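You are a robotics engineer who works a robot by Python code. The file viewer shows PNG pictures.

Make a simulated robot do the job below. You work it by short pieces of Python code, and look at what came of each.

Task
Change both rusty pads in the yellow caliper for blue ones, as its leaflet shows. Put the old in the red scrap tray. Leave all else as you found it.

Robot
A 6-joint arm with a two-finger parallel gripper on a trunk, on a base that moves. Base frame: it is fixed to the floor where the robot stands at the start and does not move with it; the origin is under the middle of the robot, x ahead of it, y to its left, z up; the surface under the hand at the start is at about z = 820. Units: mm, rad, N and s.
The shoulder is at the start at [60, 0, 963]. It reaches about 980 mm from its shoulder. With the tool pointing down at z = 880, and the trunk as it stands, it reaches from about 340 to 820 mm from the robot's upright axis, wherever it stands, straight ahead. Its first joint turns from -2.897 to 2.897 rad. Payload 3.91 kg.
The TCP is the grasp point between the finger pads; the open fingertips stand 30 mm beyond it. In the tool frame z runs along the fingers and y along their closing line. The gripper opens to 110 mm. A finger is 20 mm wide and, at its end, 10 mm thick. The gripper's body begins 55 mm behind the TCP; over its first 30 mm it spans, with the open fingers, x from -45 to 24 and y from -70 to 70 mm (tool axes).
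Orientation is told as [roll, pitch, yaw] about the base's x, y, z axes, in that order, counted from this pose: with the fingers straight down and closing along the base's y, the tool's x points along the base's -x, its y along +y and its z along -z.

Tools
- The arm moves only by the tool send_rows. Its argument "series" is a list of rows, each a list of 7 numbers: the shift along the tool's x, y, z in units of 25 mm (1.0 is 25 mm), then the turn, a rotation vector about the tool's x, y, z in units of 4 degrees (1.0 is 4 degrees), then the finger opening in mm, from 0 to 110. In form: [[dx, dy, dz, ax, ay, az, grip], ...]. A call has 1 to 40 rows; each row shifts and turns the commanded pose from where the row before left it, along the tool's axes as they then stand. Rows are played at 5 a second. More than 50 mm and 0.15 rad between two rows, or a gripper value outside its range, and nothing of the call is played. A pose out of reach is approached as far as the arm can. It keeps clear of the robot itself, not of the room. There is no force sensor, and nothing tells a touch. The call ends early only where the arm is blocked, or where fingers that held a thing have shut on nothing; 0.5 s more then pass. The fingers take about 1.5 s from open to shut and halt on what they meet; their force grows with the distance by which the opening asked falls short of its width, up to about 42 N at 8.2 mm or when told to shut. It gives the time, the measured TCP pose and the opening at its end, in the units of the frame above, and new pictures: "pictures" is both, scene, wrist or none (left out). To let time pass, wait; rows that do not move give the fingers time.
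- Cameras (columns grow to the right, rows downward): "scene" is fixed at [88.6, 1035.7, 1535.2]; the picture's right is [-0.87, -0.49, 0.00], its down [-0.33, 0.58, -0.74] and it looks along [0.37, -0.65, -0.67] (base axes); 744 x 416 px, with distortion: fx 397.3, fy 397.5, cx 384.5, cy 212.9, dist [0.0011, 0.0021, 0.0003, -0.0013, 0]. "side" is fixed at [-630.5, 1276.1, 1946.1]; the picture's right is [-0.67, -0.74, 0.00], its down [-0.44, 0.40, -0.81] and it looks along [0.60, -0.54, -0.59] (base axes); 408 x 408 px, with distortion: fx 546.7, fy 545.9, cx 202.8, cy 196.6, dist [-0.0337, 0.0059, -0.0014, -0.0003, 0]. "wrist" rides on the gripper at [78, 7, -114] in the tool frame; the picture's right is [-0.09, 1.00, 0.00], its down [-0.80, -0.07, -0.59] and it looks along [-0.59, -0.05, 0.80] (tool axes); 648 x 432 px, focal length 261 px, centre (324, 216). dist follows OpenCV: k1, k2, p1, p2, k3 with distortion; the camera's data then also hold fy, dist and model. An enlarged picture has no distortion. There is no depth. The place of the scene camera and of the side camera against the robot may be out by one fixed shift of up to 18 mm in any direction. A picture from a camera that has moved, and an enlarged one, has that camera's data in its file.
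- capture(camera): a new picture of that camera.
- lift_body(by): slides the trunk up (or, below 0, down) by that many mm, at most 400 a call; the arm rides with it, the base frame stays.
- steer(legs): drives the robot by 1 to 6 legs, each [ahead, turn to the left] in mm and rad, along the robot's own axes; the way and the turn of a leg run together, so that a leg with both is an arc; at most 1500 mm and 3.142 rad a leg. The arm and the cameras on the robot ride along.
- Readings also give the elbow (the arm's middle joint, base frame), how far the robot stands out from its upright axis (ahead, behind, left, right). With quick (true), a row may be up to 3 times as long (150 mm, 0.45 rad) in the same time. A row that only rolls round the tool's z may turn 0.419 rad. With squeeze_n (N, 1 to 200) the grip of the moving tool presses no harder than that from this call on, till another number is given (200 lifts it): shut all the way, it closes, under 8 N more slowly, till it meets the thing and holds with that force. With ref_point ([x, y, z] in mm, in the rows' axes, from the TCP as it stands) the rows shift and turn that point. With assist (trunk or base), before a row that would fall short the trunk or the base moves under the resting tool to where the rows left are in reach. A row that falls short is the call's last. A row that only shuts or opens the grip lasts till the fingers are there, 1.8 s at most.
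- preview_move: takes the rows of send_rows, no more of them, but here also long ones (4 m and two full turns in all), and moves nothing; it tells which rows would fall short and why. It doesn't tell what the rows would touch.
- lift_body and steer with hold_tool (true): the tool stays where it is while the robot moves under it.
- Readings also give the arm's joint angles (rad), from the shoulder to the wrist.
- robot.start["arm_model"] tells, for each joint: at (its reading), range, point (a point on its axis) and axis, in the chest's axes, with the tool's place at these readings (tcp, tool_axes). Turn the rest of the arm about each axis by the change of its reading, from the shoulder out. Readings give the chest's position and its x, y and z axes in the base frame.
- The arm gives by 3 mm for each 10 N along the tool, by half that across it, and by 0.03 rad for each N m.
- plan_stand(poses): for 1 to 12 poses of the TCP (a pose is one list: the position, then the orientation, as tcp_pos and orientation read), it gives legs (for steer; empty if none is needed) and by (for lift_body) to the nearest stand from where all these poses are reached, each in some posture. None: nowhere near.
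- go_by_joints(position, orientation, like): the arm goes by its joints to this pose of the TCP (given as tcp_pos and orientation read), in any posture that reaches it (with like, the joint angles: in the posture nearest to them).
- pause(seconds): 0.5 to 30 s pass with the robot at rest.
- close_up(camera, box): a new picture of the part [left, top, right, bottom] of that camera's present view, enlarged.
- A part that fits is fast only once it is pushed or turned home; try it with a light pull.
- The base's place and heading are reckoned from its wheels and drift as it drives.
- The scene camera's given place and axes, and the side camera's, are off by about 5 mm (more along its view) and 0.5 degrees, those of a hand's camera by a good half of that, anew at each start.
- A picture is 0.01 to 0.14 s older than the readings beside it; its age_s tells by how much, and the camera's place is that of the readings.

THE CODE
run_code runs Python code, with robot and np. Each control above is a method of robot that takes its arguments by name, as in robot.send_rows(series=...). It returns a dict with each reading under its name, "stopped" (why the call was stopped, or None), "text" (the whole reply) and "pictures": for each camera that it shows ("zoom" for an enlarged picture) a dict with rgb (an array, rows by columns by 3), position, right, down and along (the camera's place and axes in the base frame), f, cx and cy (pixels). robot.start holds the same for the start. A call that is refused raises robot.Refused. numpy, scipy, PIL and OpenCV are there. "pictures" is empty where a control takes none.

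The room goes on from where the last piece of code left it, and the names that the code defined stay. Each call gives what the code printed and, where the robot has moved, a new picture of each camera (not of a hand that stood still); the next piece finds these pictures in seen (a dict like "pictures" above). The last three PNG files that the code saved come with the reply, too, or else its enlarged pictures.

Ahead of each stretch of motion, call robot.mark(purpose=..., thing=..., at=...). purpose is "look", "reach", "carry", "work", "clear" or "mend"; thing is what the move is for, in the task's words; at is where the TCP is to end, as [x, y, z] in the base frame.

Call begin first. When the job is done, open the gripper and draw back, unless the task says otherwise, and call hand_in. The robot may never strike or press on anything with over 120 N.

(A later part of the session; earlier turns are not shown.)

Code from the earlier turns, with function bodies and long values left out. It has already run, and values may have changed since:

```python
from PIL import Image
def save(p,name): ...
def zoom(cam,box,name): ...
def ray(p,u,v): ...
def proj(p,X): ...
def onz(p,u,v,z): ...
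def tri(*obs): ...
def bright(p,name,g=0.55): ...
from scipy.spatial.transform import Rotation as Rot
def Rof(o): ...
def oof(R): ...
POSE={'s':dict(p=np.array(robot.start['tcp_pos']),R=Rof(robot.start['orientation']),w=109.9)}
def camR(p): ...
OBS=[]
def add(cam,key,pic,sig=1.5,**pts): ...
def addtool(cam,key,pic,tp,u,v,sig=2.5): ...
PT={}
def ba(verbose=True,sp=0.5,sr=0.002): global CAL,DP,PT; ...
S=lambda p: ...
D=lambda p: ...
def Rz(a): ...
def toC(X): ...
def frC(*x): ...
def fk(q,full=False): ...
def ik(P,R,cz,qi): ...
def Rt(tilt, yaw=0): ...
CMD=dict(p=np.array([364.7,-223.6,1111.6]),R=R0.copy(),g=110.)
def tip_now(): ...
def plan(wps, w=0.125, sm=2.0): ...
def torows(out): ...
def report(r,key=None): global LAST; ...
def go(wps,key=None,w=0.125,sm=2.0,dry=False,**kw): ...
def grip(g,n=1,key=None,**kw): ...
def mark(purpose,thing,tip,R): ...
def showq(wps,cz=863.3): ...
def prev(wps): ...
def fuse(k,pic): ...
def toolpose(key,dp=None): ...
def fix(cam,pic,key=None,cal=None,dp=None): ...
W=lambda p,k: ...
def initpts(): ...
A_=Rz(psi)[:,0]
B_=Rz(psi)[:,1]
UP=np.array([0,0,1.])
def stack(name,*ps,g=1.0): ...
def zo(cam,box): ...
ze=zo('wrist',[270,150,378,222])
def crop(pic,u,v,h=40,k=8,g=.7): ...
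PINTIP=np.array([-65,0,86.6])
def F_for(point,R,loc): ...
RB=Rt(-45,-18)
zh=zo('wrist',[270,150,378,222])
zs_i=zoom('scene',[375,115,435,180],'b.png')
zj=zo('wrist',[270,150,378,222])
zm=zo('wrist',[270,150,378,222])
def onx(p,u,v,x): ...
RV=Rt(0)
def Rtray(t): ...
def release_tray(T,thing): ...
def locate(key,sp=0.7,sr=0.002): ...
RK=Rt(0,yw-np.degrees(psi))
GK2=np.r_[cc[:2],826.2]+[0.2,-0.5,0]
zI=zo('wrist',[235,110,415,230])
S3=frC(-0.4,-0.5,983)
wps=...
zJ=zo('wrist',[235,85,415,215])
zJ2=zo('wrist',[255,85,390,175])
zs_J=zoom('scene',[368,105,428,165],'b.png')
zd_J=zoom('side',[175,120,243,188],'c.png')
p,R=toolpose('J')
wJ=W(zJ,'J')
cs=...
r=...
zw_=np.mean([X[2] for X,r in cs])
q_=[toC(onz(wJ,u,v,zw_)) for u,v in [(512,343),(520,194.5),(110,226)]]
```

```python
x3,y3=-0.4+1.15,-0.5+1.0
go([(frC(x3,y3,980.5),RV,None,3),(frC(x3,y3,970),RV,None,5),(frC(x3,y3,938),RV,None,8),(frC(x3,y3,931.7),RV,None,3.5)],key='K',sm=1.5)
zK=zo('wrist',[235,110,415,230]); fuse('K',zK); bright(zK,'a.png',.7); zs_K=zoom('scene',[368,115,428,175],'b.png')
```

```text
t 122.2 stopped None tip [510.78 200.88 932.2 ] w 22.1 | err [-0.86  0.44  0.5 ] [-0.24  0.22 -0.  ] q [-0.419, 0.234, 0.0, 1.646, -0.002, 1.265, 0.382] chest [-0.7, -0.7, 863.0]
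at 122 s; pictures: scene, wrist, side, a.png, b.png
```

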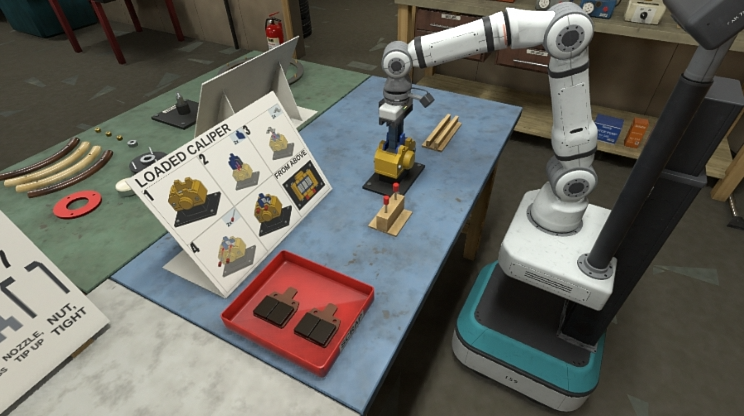

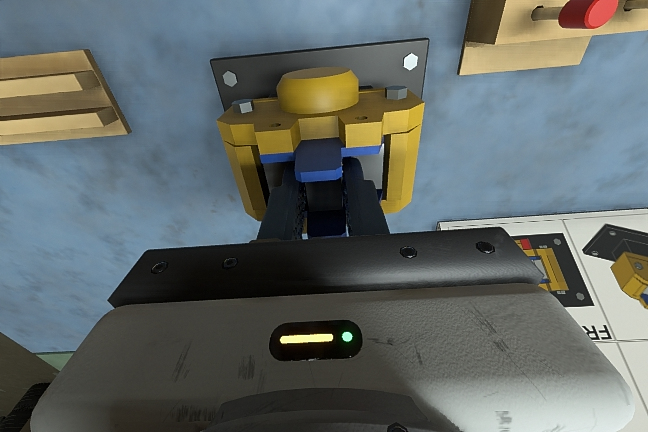

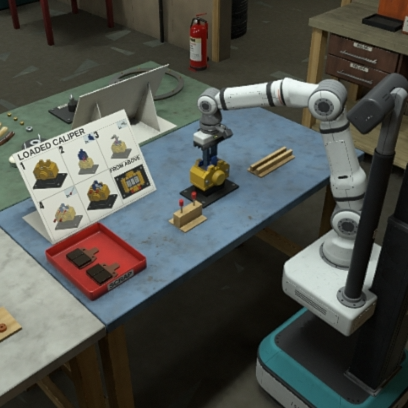

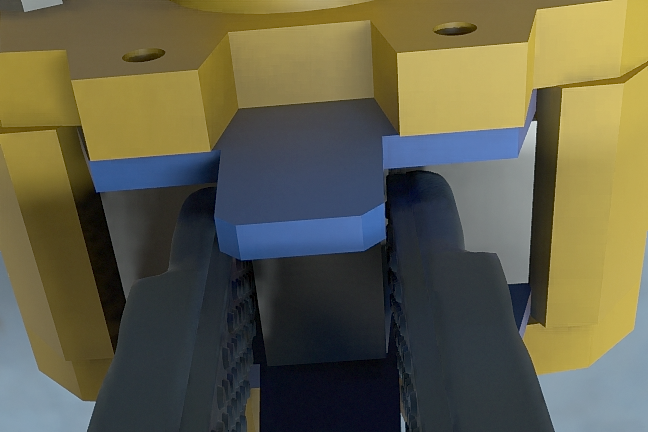

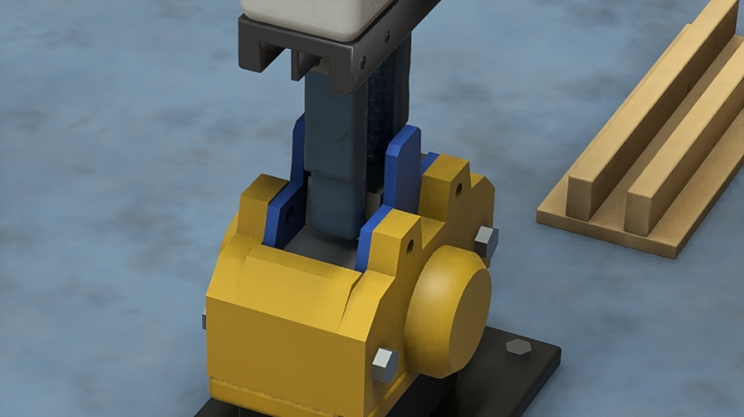

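```python
add('wrist','K',zK,eh2=(143.5,54.5),eh1=(455.5,28.5),e2a=(72,80),e2b=(198,70),e2c=(210,151),e2d=(90,161),e1a=(397,53),e1b=(528,42),e1c=(523,126),e1d=(400,136)); locate('K')
mark('clear','spring clip',tip_now()+55*UP,RV)
grip(38,key='L'); zL=zo('wrist',[235,110,415,230]); fuse('L',zL); bright(zL,'a.png',.7)
zs_L=zo('scene',[362,175,422,235]); zd_L=zo('side',[155,175,223,243])
Image.fromarray(np.hstack([crop(zs_L,398,115,70,5),crop(zs_L,332,205,70,5)])).save('b.png')
a=proj(D(zd_L),PT['h2']+25*UP).astype(int); b=proj(D(zd_L),PT['h1']+25*UP).astype(int)
Image.fromarray(np.hstack([crop(zd_L,*a,50,7),crop(zd_L,*b,50,7)])).save('c.png')
```

```text
K F [ -0.82   0.19 932.48] cmd [  0.75   0.5  931.7 ] rot [-0.22  0.19 -0.03] rms 0.25
t 122.7 stopped None tip [510.88 200.88 932.  ] w 38.4 | err [-0.76  0.44  0.3 ] [-0.24  0.22 -0.  ] q [-0.419, 0.234, 0.0, 1.646, -0.002, 1.265, 0.382] chest [-0.8, -0.7, 863.0]
at 123 s; pictures: scene, wrist, side, a.png, b.png, c.png
```

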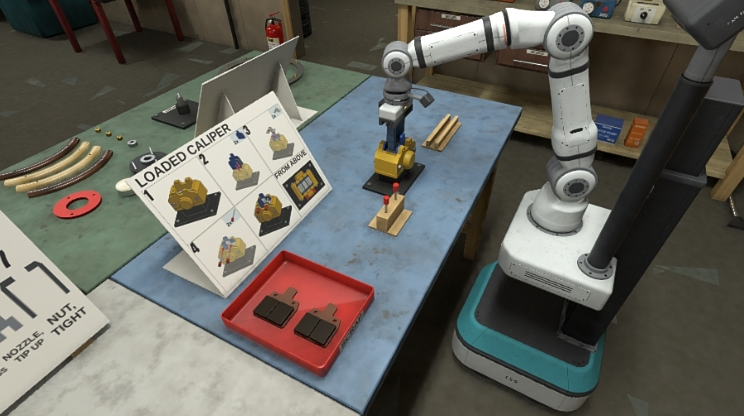

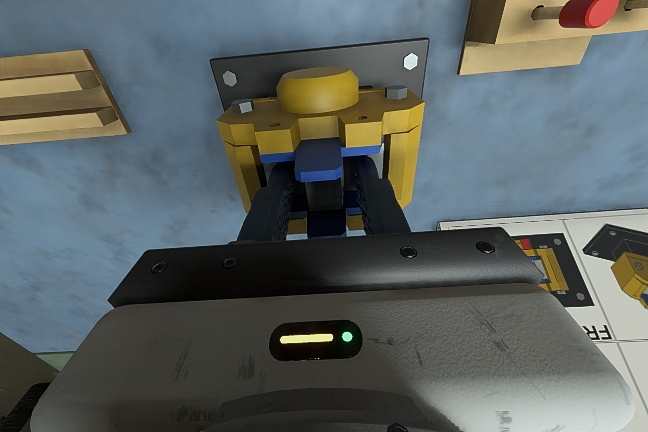

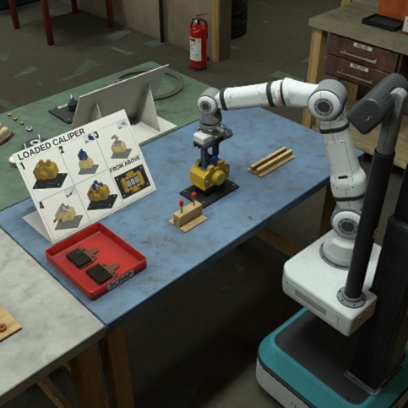

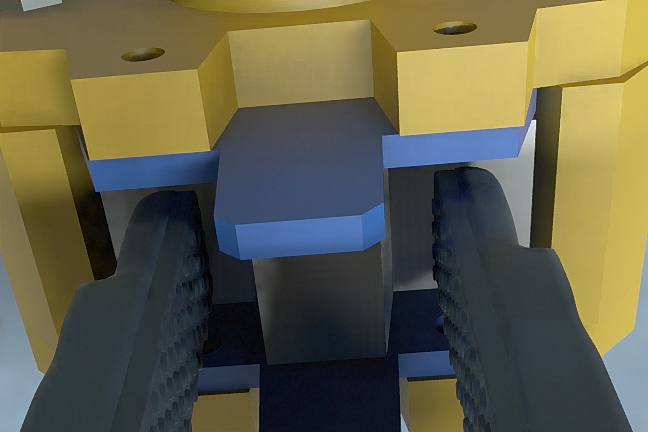

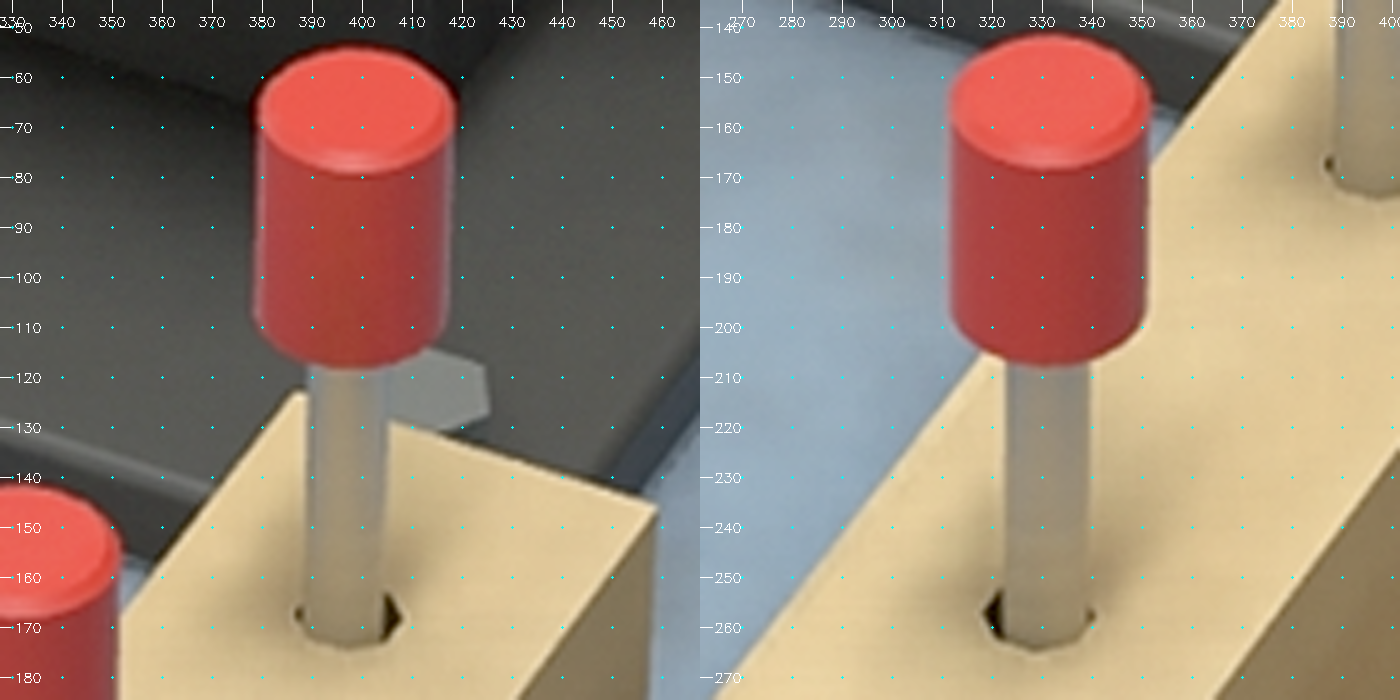

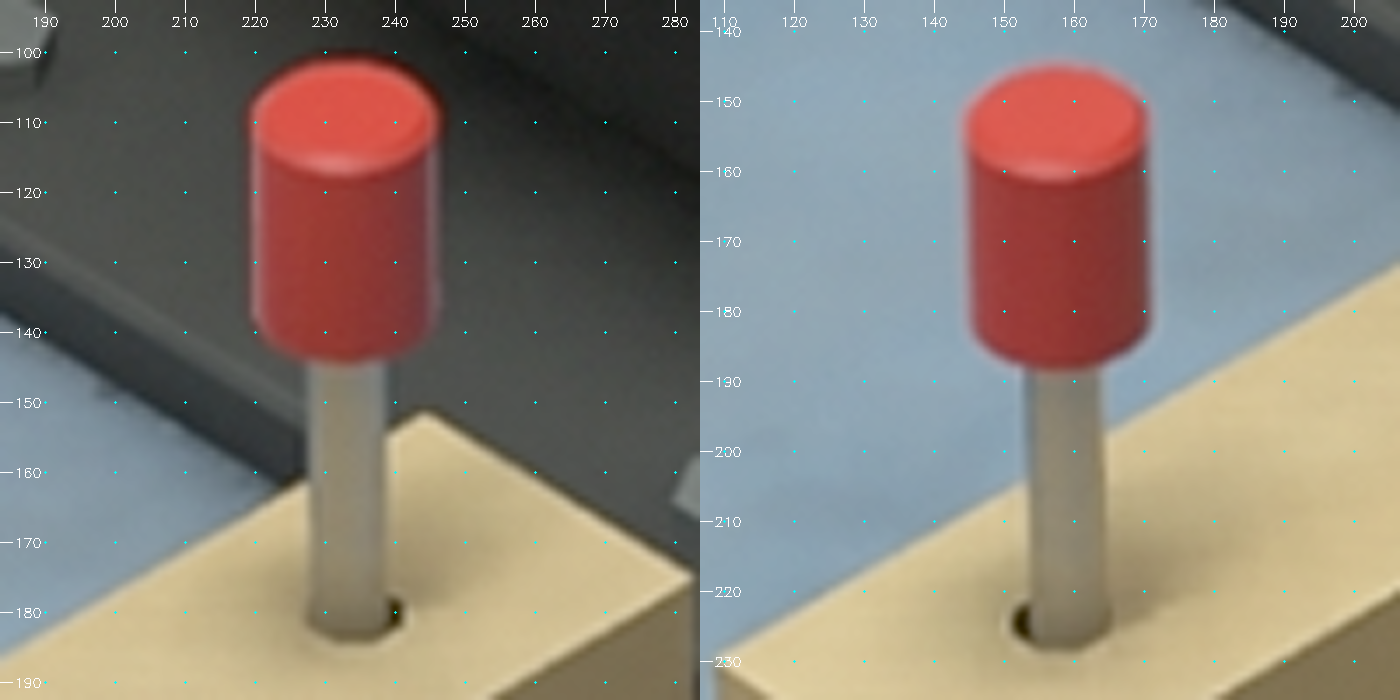

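```python
HT2,r2=tri((S(zs_L),399,64.5),(D(zd_L),232.7,108.5),(W(zm,'m'),335.5,210)); HT1,r1=tri((S(zs_L),331.5,152.5),(D(zd_L),157.3,152),(W(zh,'h'),320.5,192)); print(HT2,r2,HT1,r1)
HEAD=np.array([0.69,0,21.2]); OFFB=np.array([-0.4,-0.4,0.6])
GP2=F_for(HT2,RB,HEAD)+OFFB; GP1=F_for(HT1,RB,HEAD)+OFFB; print(GP2,POSE['m']['cp']+30*RB[:,2],GP1,POSE['h']['cp']+30*RB[:,2])
mark('reach','second caliper pin',GP2,RB)
wps=[(tip_now()+22*UP,RV,38,9),(tip_now()+60*UP,RV,38,16),(frC(-25,70,990),Rt(-18,-7),34,25),(GP2+[4,0,34],RB,30,30),(GP2,RB,30,9)]
go(wps,dry=True); go(wps,key='M')
zM=zo('wrist',[270,150,378,222]); fuse('M',zM); save(zM,'a.png'); zs_M=zoom('scene',[362,160,422,220],'b.png')
print(proj(W(zM,'tool'),HEAD))
```

```text
[436.03 339.21 916.95] [0.14 0.22 0.24] [433.37 394.47 916.96] [0.19 0.2  0.03]
[430.11 340.37 910.84] [428.74 340.13 913.89] [427.45 395.63 910.85] [427.52 396.04 916.07]
18 every row is in reach
t 126.6 stopped None tip [428.15 341.85 911.09] w 29.6 | err [-2.02  1.61  0.35] [-0.19 -0.21  0.18] q [-0.511, 0.572, 0.0, 1.377, 0.531, 1.775, 0.735] chest [-0.7, -0.6, 863.0]
[322.03 183.71]
at 127 s; pictures: scene, wrist, side, a.png, b.png
```

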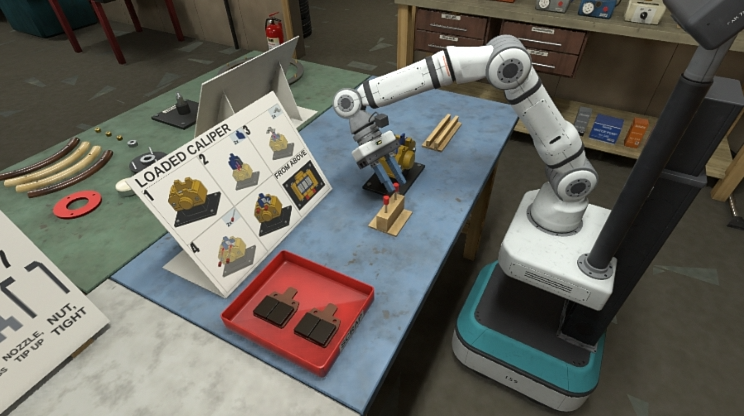

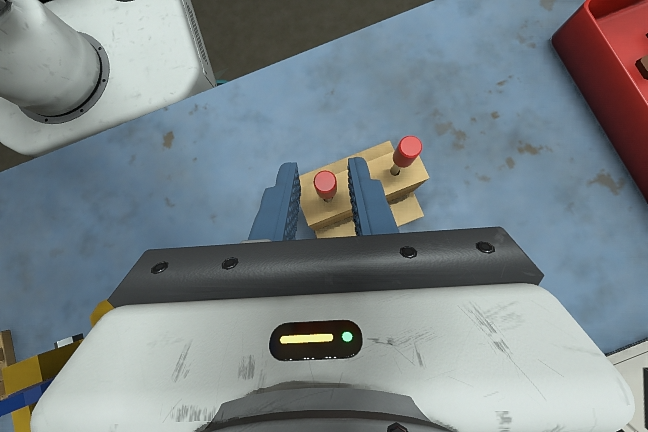

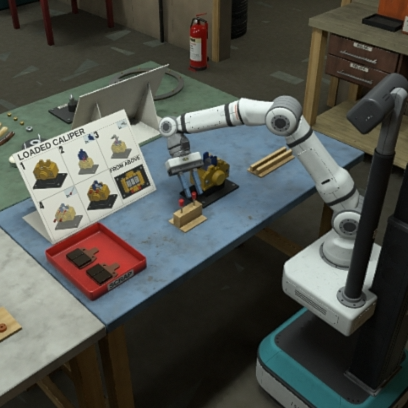

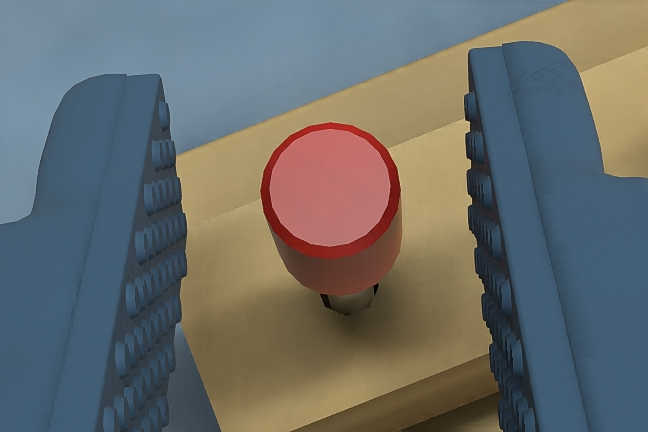

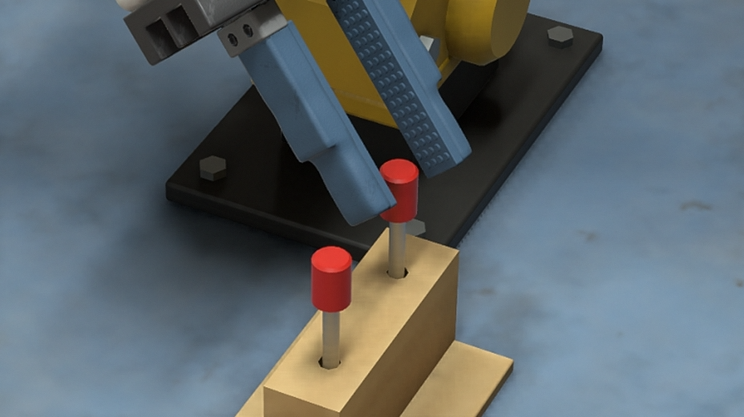

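```python
r=grip(0,squeeze_n=200); assert 10<r['width']<14.5
E2=frC(-34.45,-23,937.1); E1=frC(-34.45,23,937.1); print(toC(PT['eh1']),toC(PT['eh2']))
OFFP=np.array([0,-0.8,0.6]); R45=Rt(45)
PRE2=F_for(E2-7*A_,R45,PINTIP)+OFFP
mark('carry','second caliper pin',PRE2,R45)
wps=[(GP2+46*UP,RB,None,9),(GP2+62*UP,RB,None,12),([376,250,984],Rt(10,-5),None,30),(PRE2-8*A_,R45,None,28),(PRE2,R45,None,6)]
tp=np.array([toC(p+R@PINTIP) for p,R,g in plan(wps)]); print(tp[-9:])
go(wps,dry=True); go(wps,key='N')
zN=zo('wrist',[270,150,378,222]); fuse('N',zN); zN2=zo('wrist',[260,125,422,233])
stack('a.png',zN,zN2,g=.7); zs_N=zoom('scene',[385,115,445,180],'b.png'); zd_N=zoom('side',[190,140,258,208],'c.png')
```

```text
t 127.4 stopped None tip [428.25 341.95 910.89] w 12.3 | err [-1.92  1.71  0.15] [-0.19 -0.21  0.18] q [-0.511, 0.572, 0.0, 1.377, 0.531, 1.775, 0.735] chest [-0.8, -0.7, 863.0]
[-34.48  22.87 937.  ] [-34.57 -23.04 937.1 ]
[[-58.24  54.54 932.96]
 [-56.84  42.27 937.82]
 [-53.55  28.18 938.14]
 [-50.76  13.72 937.71]
 [-49.23  -0.64 937.61]
 [-48.69 -14.26 937.65]
 [-46.49 -22.2  937.69]
 [-43.   -23.8  937.7 ]
 [-41.48 -23.8  937.7 ]]
23 every row is in reach
t 132.3 stopped None tip [385.15 171.82 931.04] w 12.3 | err [ 0.64  0.41 -0.67] [-0.05  0.14  0.07] q [-0.808, -0.374, 0.0, 2.466, -0.934, 0.658, 1.421] chest [-0.9, -0.7, 863.0]
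at 132 s; pictures: scene, wrist, side, a.png, b.png, c.png
```

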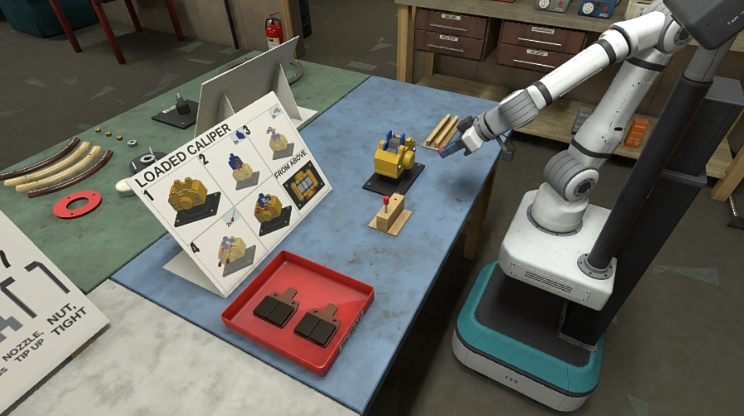

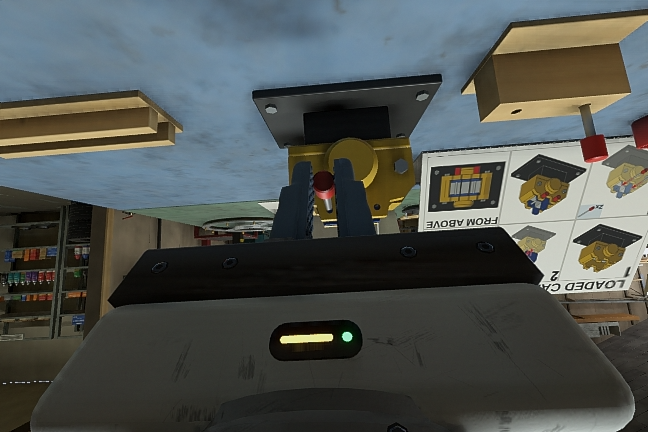

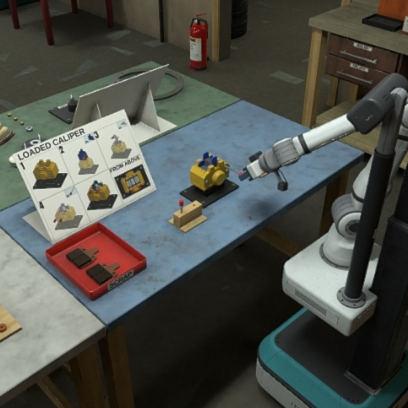

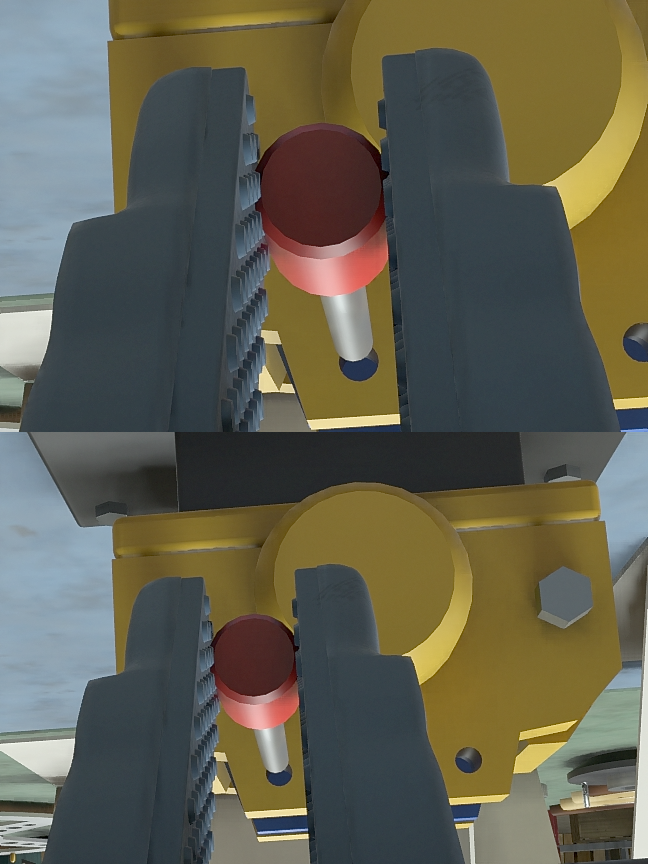

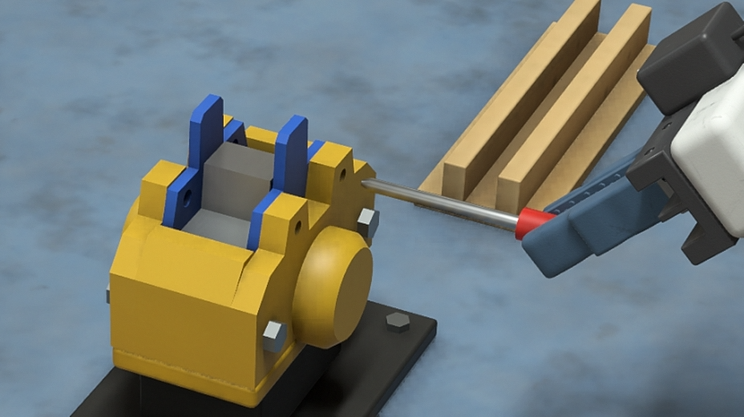

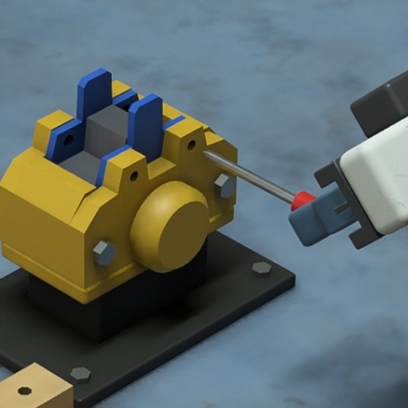

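```python
Image.fromarray(np.hstack([crop(zN,355,345,50,6),crop(zs_N,360,180,50,6)])).save('b.png')
add('wrist','N',zN,eh2=(358.5,362.5),e2a=(308,420),e2b=(399,414)); add('wrist','N',zN2,eh1=(469,328),fb1=(566,161),c1=(621,235),e1b=(508,361)); locate('N')
def pinfit(key,pic,head_uv,cb_uv,hole_uv):
    p,R=toolpose(key); w=W(pic,key)
    hx=toC(p+R@HEAD)[0]; h=toC(onx(w,*head_uv,hx)); cb=toC(onx(w,*cb_uv,hx+87.7)); ho=toC(onx(w,*hole_uv,-34.45))
    print('head',h,'cone base',cb,'hole',ho,'d',ho-cb); return h,cb,ho
h,cb,ho=pinfit('N',zN,(322,187),(353.5,342),(358.5,362.5))
print(toC(tri((S(zs_N),363,182.5),(D(zd_N),204,153))[0]))
```

```text
N F [-127.98  -22.57  930.68] cmd [-127.46  -23.8   931.76] rot [-0.12  0.22  0.09] rms 3.05
head [-134.66  -22.59  936.77] cone base [-46.96 -22.64 936.03] hole [-34.45 -22.35 937.1 ] d [12.51  0.29  1.07]
[-43.64 -24.22 935.07]
at 132 s; pictures: b.png
```

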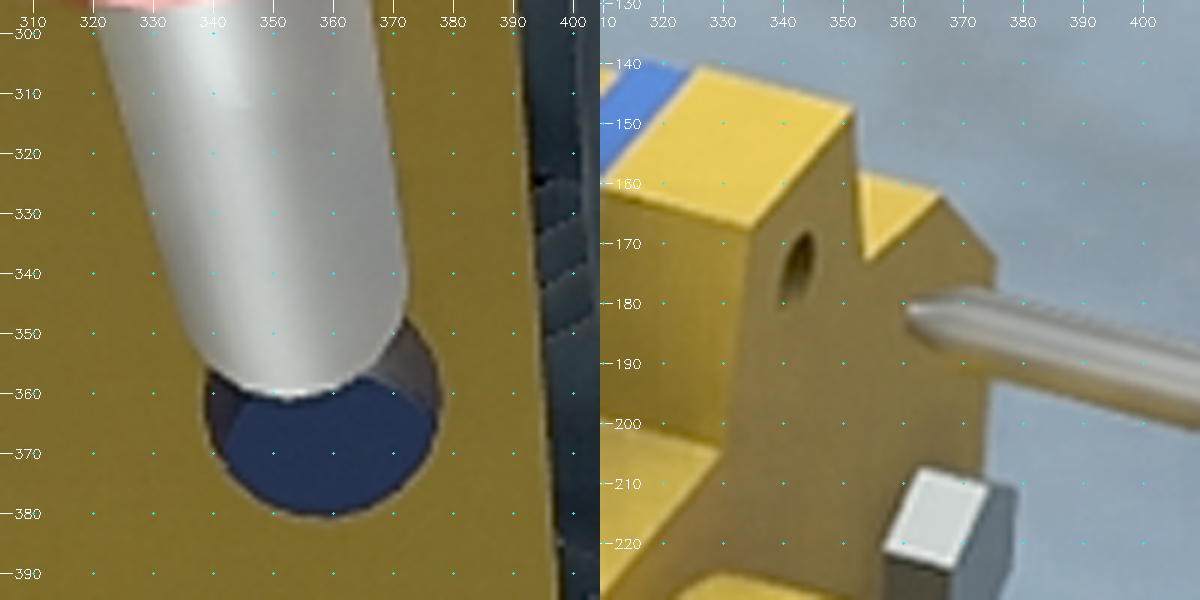

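```python
OBS[:]=[o for o in OBS if not(o[1]=='N' and o[3] in('e2b','eh2'))]
add('wrist','N',zN,eh2=(358.3,360.5)); locate('N')
h,cb,ho=pinfit('N',zN,(321.5,186.5),(353,341),(358.3,360.5))
print('after pull-out:'); pinfit('j',zj,(321.5,188),(353.5,344),(364,370)); pinfit('e',ze,(322,190),(354,345),(360,366));
```

```text
N F [-128.79  -23.26  930.91] cmd [-127.46  -23.8   931.76] rot [-0.07  0.23  0.1 ] rms 0.79
head [-135.48  -23.34  936.95] cone base [-47.78 -23.38 936.09] hole [-34.45 -23.06 936.85] d [13.33  0.33  0.76]
after pull-out:
head [-140.64  -23.82  936.63] cone base [-52.94 -23.94 936.  ] hole [-34.45 -22.96 937.02] d [18.49  0.98  1.02]
head [-141.24   23.01  936.59] cone base [-53.54  22.57 936.37] hole [-34.45  22.78 936.52] d [19.09  0.2   0.14]
at 132 s; pictures: none, as the robot has not moved
```

```python
def aim(h,cb,ho):
    pitch=np.degrees(np.arctan2(h[2]-cb[2],cb[0]-h[0])); yaw=np.degrees(np.arctan2(h[1]-cb[1],cb[0]-h[0]))
    Rn=Rz(np.radians(yaw))@Rot.from_rotvec(-B_*np.radians(pitch)).as_matrix()@CMD['R']
    headc=CMD['p']+CMD['R']@HEAD+B_*(ho[1]-h[1])+UP*(ho[2]-h[2]); print('pitch',pitch,'yaw',yaw)
    return F_for(headc,Rn,HEAD),Rn
F2,Rn2=aim(h,cb,ho)
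mark('work','second caliper pin',F2+82.2*A_,Rn2)
go([(F2+3*A_,Rn2,None,3),(F2+28*A_,Rn2,None,4),(F2+52*A_,Rn2,None,7)],key='O',sm=1.5)
zO=zo('wrist',[270,150,378,222]); fuse('O',zO); zO2=zo('wrist',[260,115,440,235])
stack('a.png',zO,zO2,g=.7); zs_O=zoom('scene',[375,115,435,180],'b.png'); zd_O=zoom('side',[185,140,253,208],'c.png')
```

```text
pitch 0.5617751792483946 yaw 0.030072072453899146
t 135.4 stopped None tip [432.3  172.97 932.29] w 12.3 | err [-4.26 -0.64  0.57] [-0.12  0.01 -0.04] q [-0.684, -0.267, 0.0, 2.393, -0.967, 0.548, 1.375] chest [-0.8, 0.6, 864.8]
at 135 s; pictures: scene, wrist, side, a.png, b.png, c.png
```

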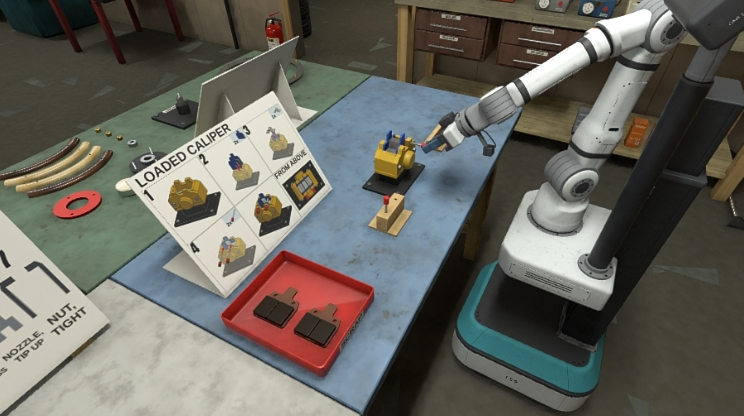

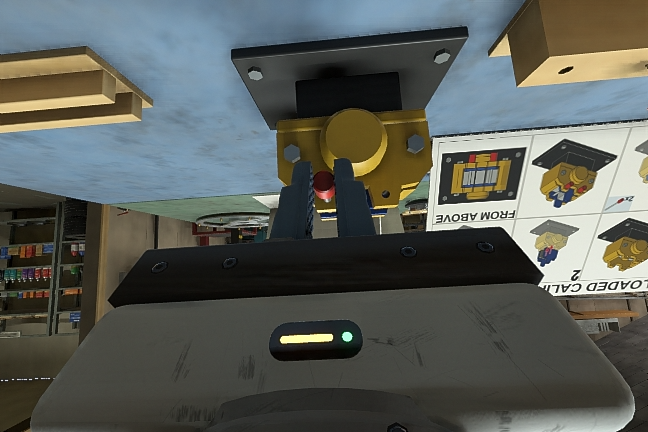

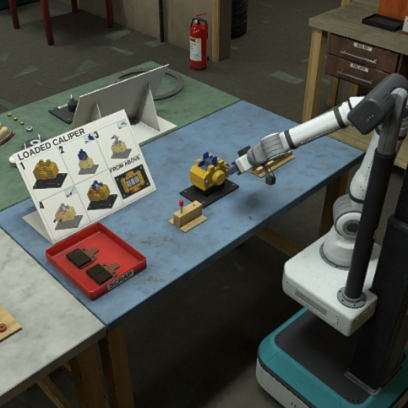

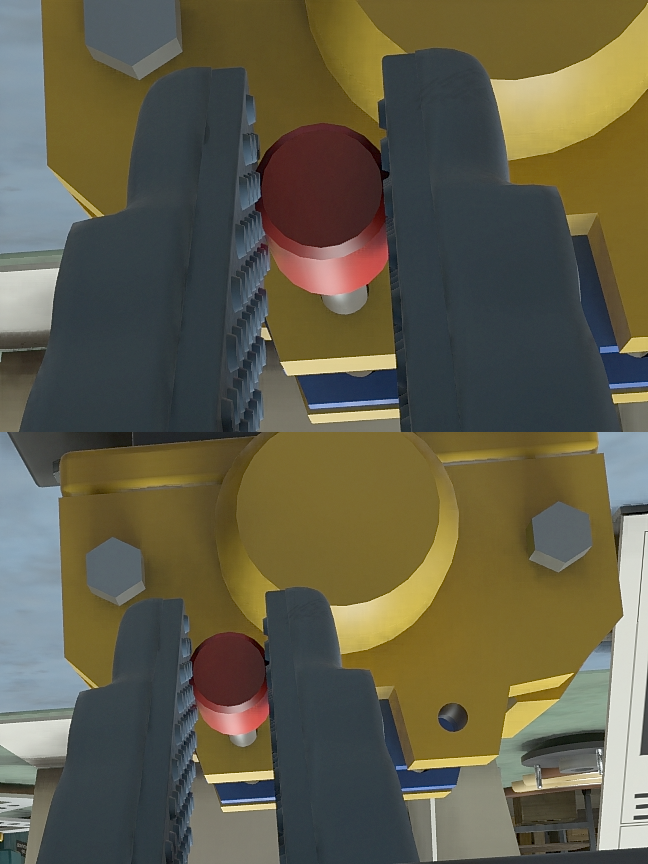

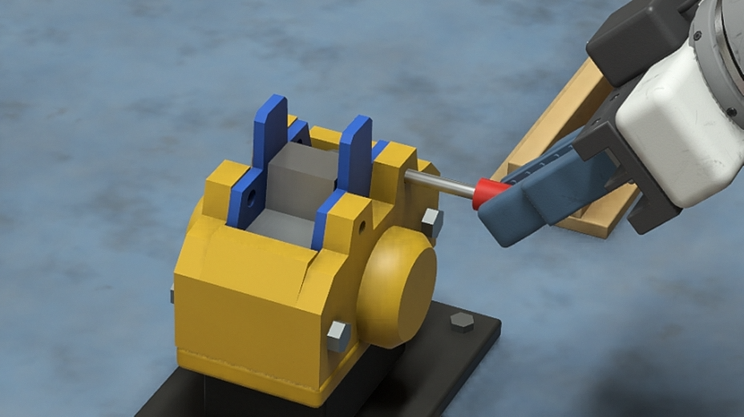

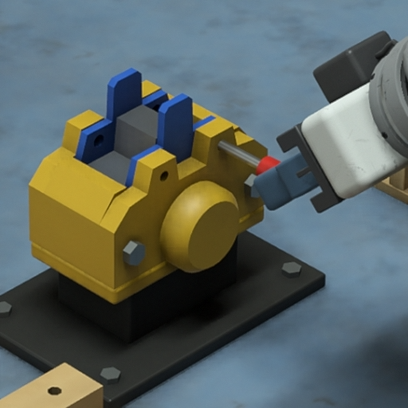

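```python
add('wrist','O',zO2,eh1=(453,285.5),fb1=(561.5,100),fb2=(113.5,136),c1=(623,181),c2=(64,224),e1b=(500,322),e1a=(407,329)); add('wrist','O',zO,e2a=(280,362),c2=(47,166)); locate('O')
p,R=toolpose('O'); hO=toC(onx(W(zO,'O'),322,186.5,toC(p+R@HEAD)[0])); print(hO)
cor=np.clip(-23-hO[1],-.6,.6)*B_+np.clip(936.95-hO[2],-.6,.6)*UP; print(cor)
go([(F2+58*A_+cor,Rn2,None,4),(F2+82*A_+cor,Rn2,None,4)],key='P',sm=1.5)
zP=zo('wrist',[270,150,378,222]); fuse('P',zP); zP2=zo('wrist',[255,100,465,240])
stack('a.png',zP,zP2,g=.7); zs_P=zoom('scene',[375,115,435,180],'b.png'); zd_P=zoom('side',[180,135,248,203],'c.png')
```

```text
O F [-80.8  -22.87 931.53] cmd [-75.41 -23.52 931.73] rot [-0.11  0.08 -0.03] rms 1.37
[-87.56 -22.88 937.49]
[ 0.   -0.12 -0.54]
t 137.7 stopped None tip [462.76 174.07 931.46] w 12.3 | err [-3.84 -0.66  0.21] [-0.03 -0.16  0.16] q [-0.621, -0.201, 0.0, 2.34, -0.972, 0.496, 1.34] chest [-0.6, 0.5, 864.8]
at 138 s; pictures: scene, wrist, side, a.png, b.png, c.png
```

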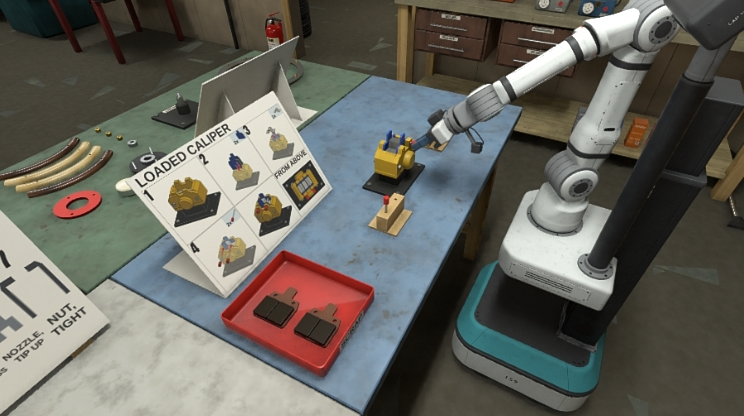

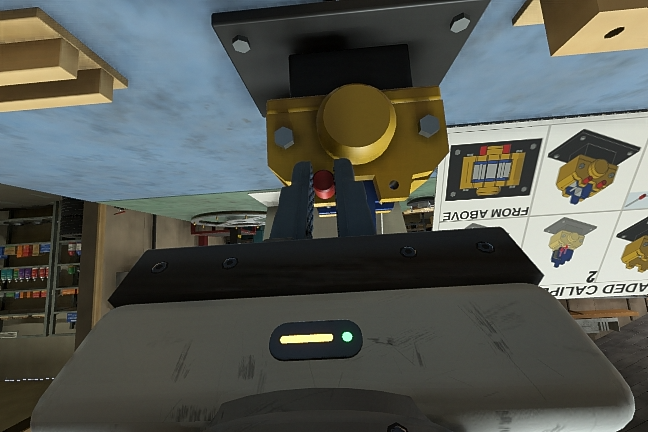

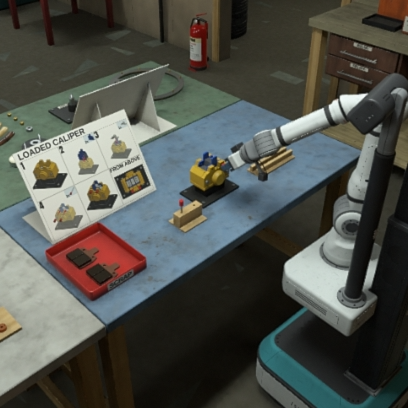

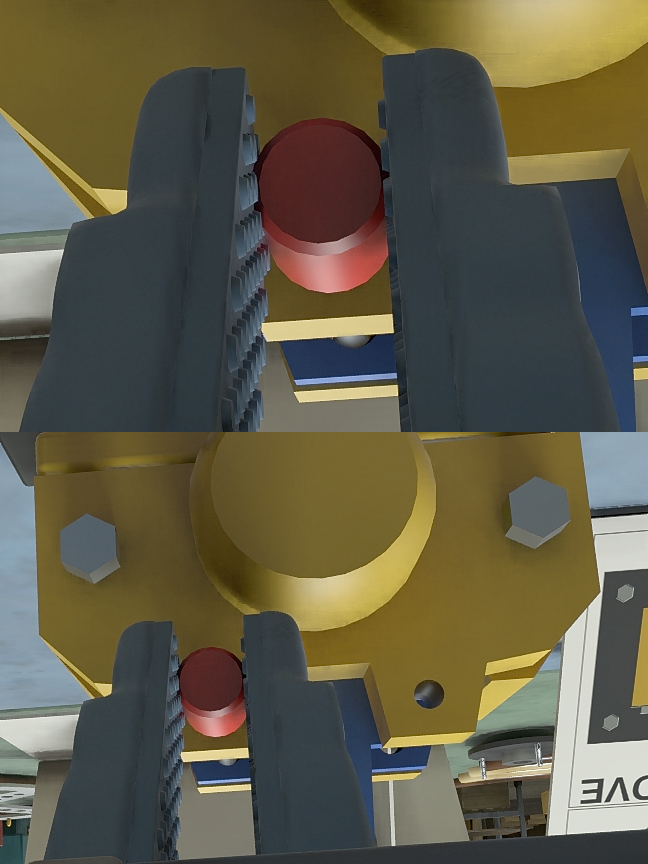

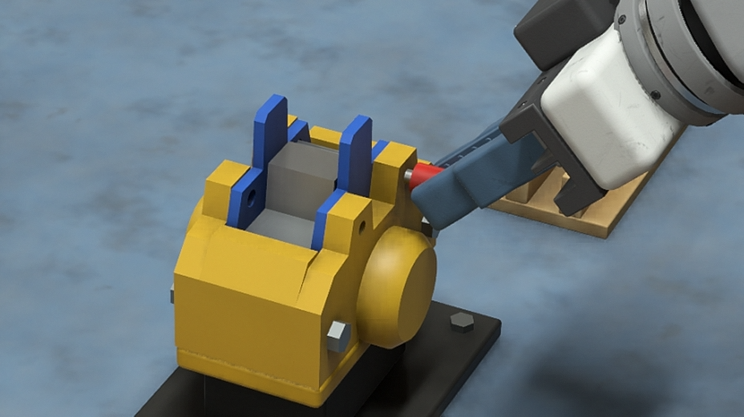

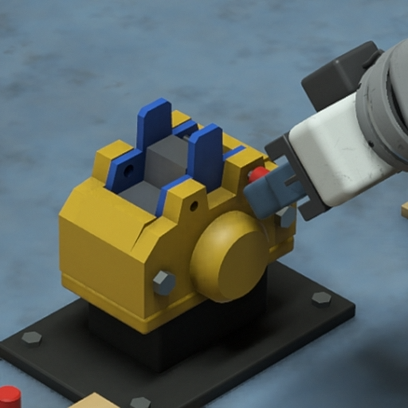

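```python
add('wrist','P',zP2,eh1=(429,262),fb1=(540,73.5),fb2=(88,111),c1=(600,160),c2=(40,204),e1b=(476,297),e1a=(383,305)); locate('P')
p,R=toolpose('P'); print(toC(p+R@HEAD),toC(PT['pin2']))
go([(F2+89.5*A_+cor,Rn2,None,2.5)],key='Q',sm=1)
zQ=zo('wrist',[270,150,378,222]); fuse('Q',zQ); zQ2=zo('wrist',[255,100,465,240])
stack('a.png',zQ,zQ2,g=.7); zs_Q=zoom('scene',[375,115,435,180],'b.png')
Image.fromarray(np.hstack([crop(zs_i,410,175,40,7),crop(zs_Q,410,175,40,7)])).save('c.png')
```

```text
P F [-49.98 -22.91 931.09] cmd [-45.41 -23.64 931.18] rot [-0.09 -0.13  0.13] rms 1.63
[-56.76 -22.92 936.74] [-53.31 -23.28 936.58]
t 138.7 stopped None tip [467.96 174.97 932.16] w 12.3 | err [-6.14 -0.04  0.91] [-0.03 -0.16  0.16] q [-0.611, -0.19, 0.0, 2.33, -0.967, 0.487, 1.328] chest [-1.0, 0.6, 864.8]
at 139 s; pictures: scene, wrist, side, a.png, b.png, c.png
```

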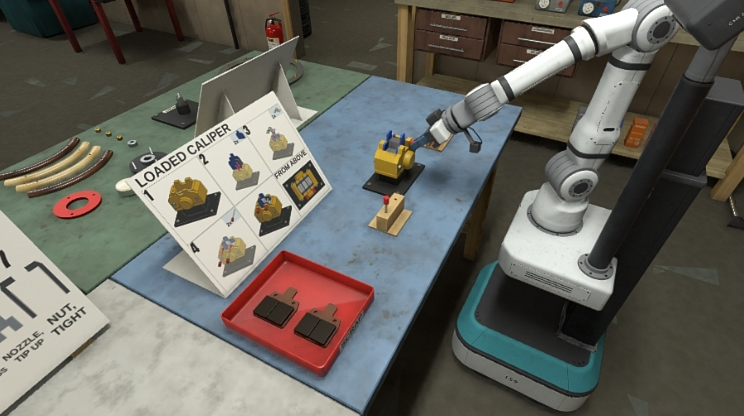

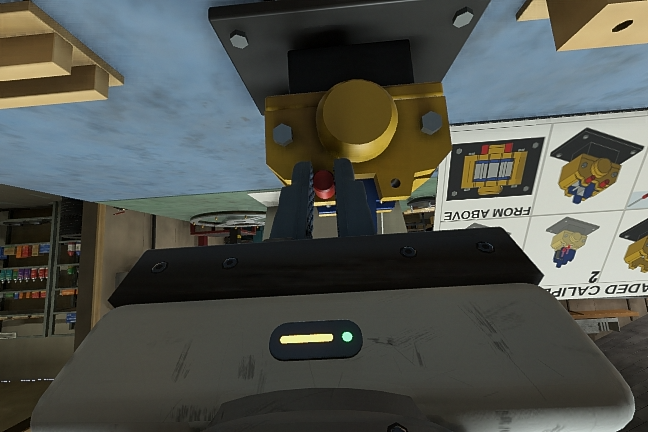

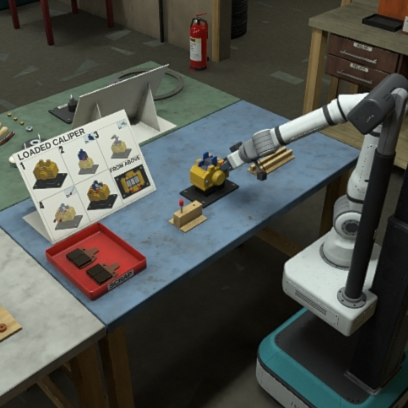

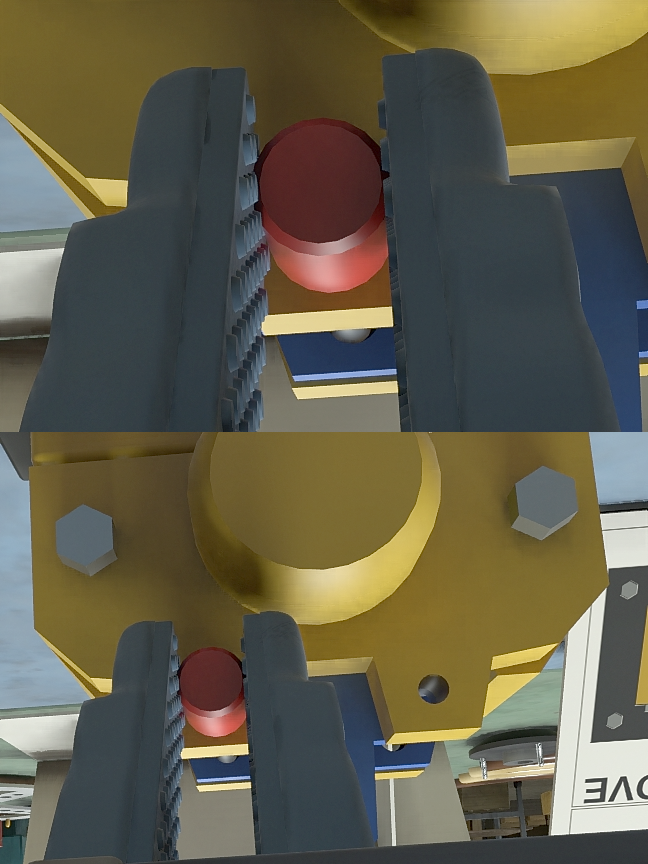

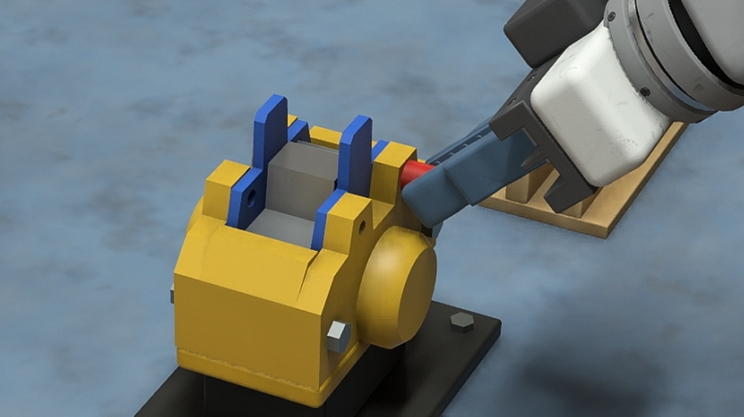

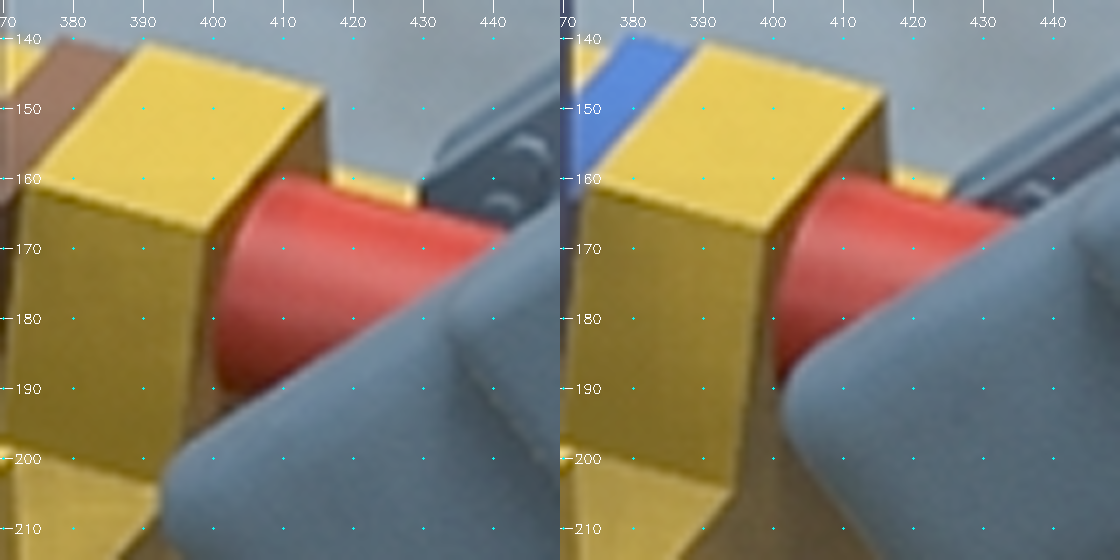

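```python
go([(F2+82.2*A_+cor,Rn2,None,3)],key='R',sm=1)
zs_R=zo('scene',[375,115,435,180])
mark('clear','second caliper pin',tip_now()-28*R45[:,2],R45)
grip(30,key='S'); zS=zo('wrist',[255,110,417,218]); fuse('S',zS); bright(zS,'a.png',.8); zs_S=zoom('scene',[375,115,435,180],'b.png')
Image.fromarray(np.hstack([crop(zs_Q,410,175,35,6),crop(zs_R,410,175,35,6),crop(zs_S,410,175,35,6)])).save('c.png')
```

```text
t 139.8 stopped None tip [467.31 175.13 930.31] w 12.3 | err [ 0.36  0.43 -1.09] [-0.02 -0.56  0.04] q [-0.62, -0.192, 0.0, 2.339, -0.998, 0.49, 1.367] chest [-0.8, -0.1, 863.2]
t 140.6 stopped None tip [465.04 175.78 931.93] w 30.3 | err [-1.64  1.03  0.81] [ 0.19  0.19 -0.06] q [-0.616, -0.195, 0.0, 2.335, -0.963, 0.492, 1.335] chest [-1.0, 0.0, 863.2]
at 141 s; pictures: scene, wrist, side, a.png, b.png, c.png
```

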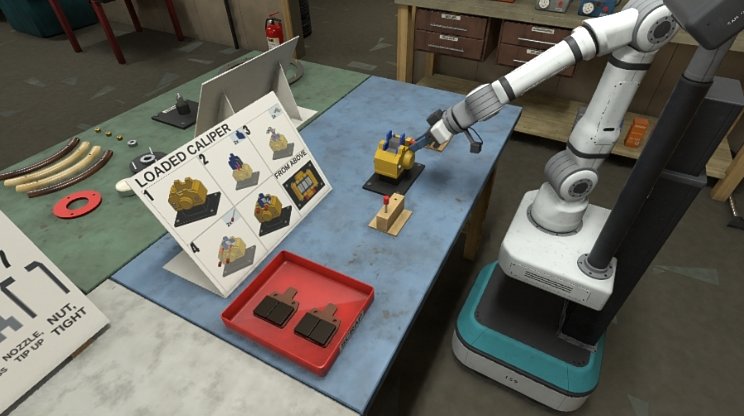

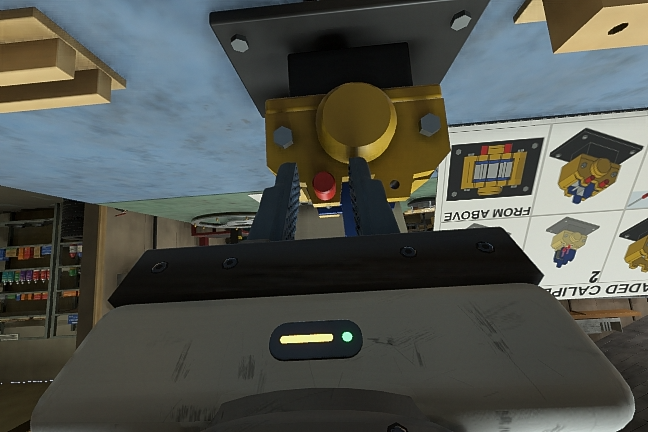

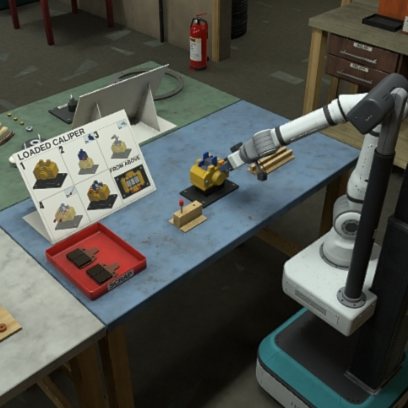

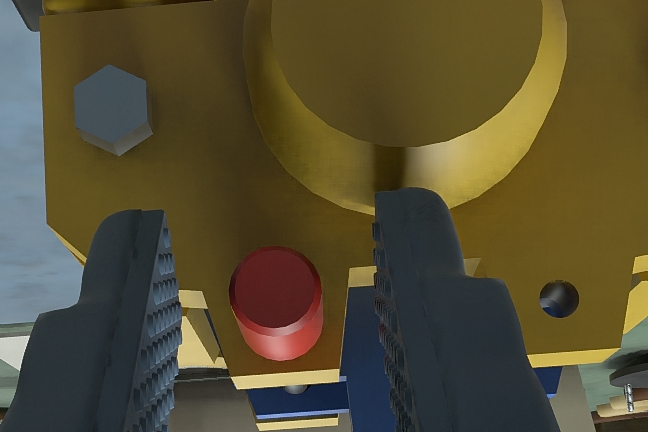

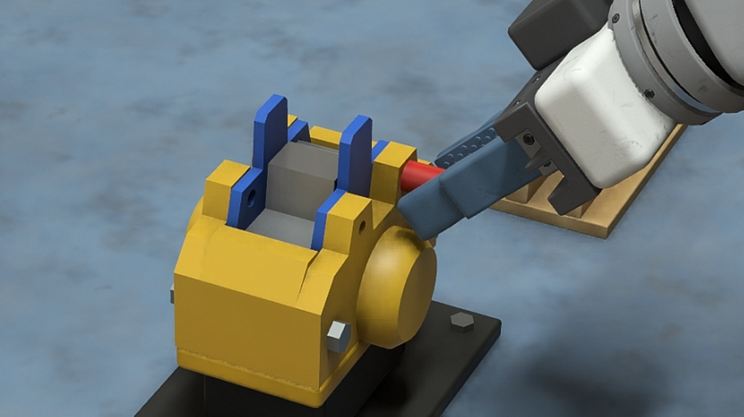

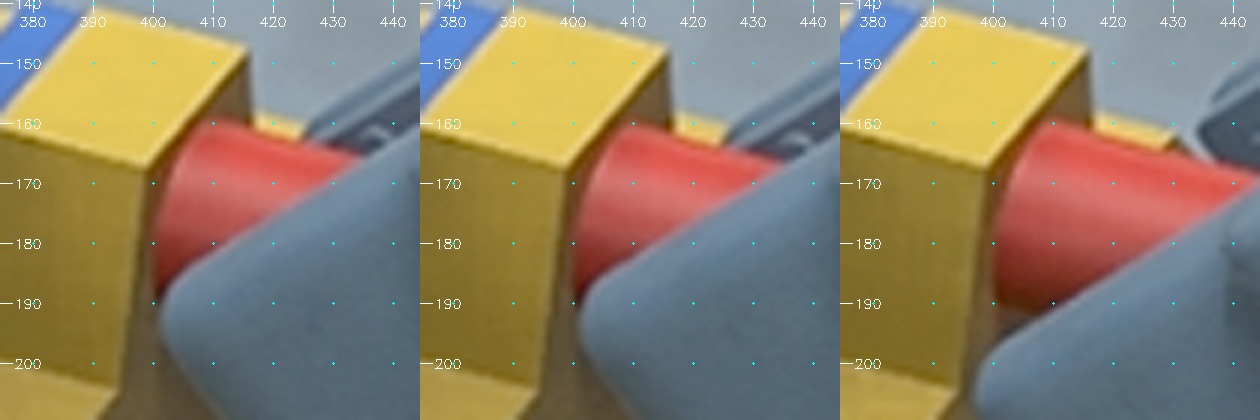

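```python
GP1=GP1+[0.4,0.3,0]
mark('reach','first caliper pin',GP1,RB)
wps=[(tip_now()-28*R45[:,2],R45,30,10),([415,290,968],Rt(0,-8),30,30),(GP1+[4,0,34],RB,30,30),(GP1,RB,30,9)]
go(wps,dry=True); go(wps,key='T')
zT=zo('wrist',[270,150,378,222]); fuse('T',zT); save(zT,'a.png'); zs_T=zoom('scene',[362,175,422,235],'b.png')
```

```text
22 every row is in reach
t 145.4 stopped None tip [425.44 395.94 909.76] w 30.3 | err [-2.46 -0.05 -1.06] [ 0.1  -0.11 -0.06] q [-0.588, 0.641, 0.0, 1.264, 0.581, 1.773, 0.824] chest [-0.8, 0.1, 863.2]
at 145 s; pictures: scene, wrist, side, a.png, b.png
```

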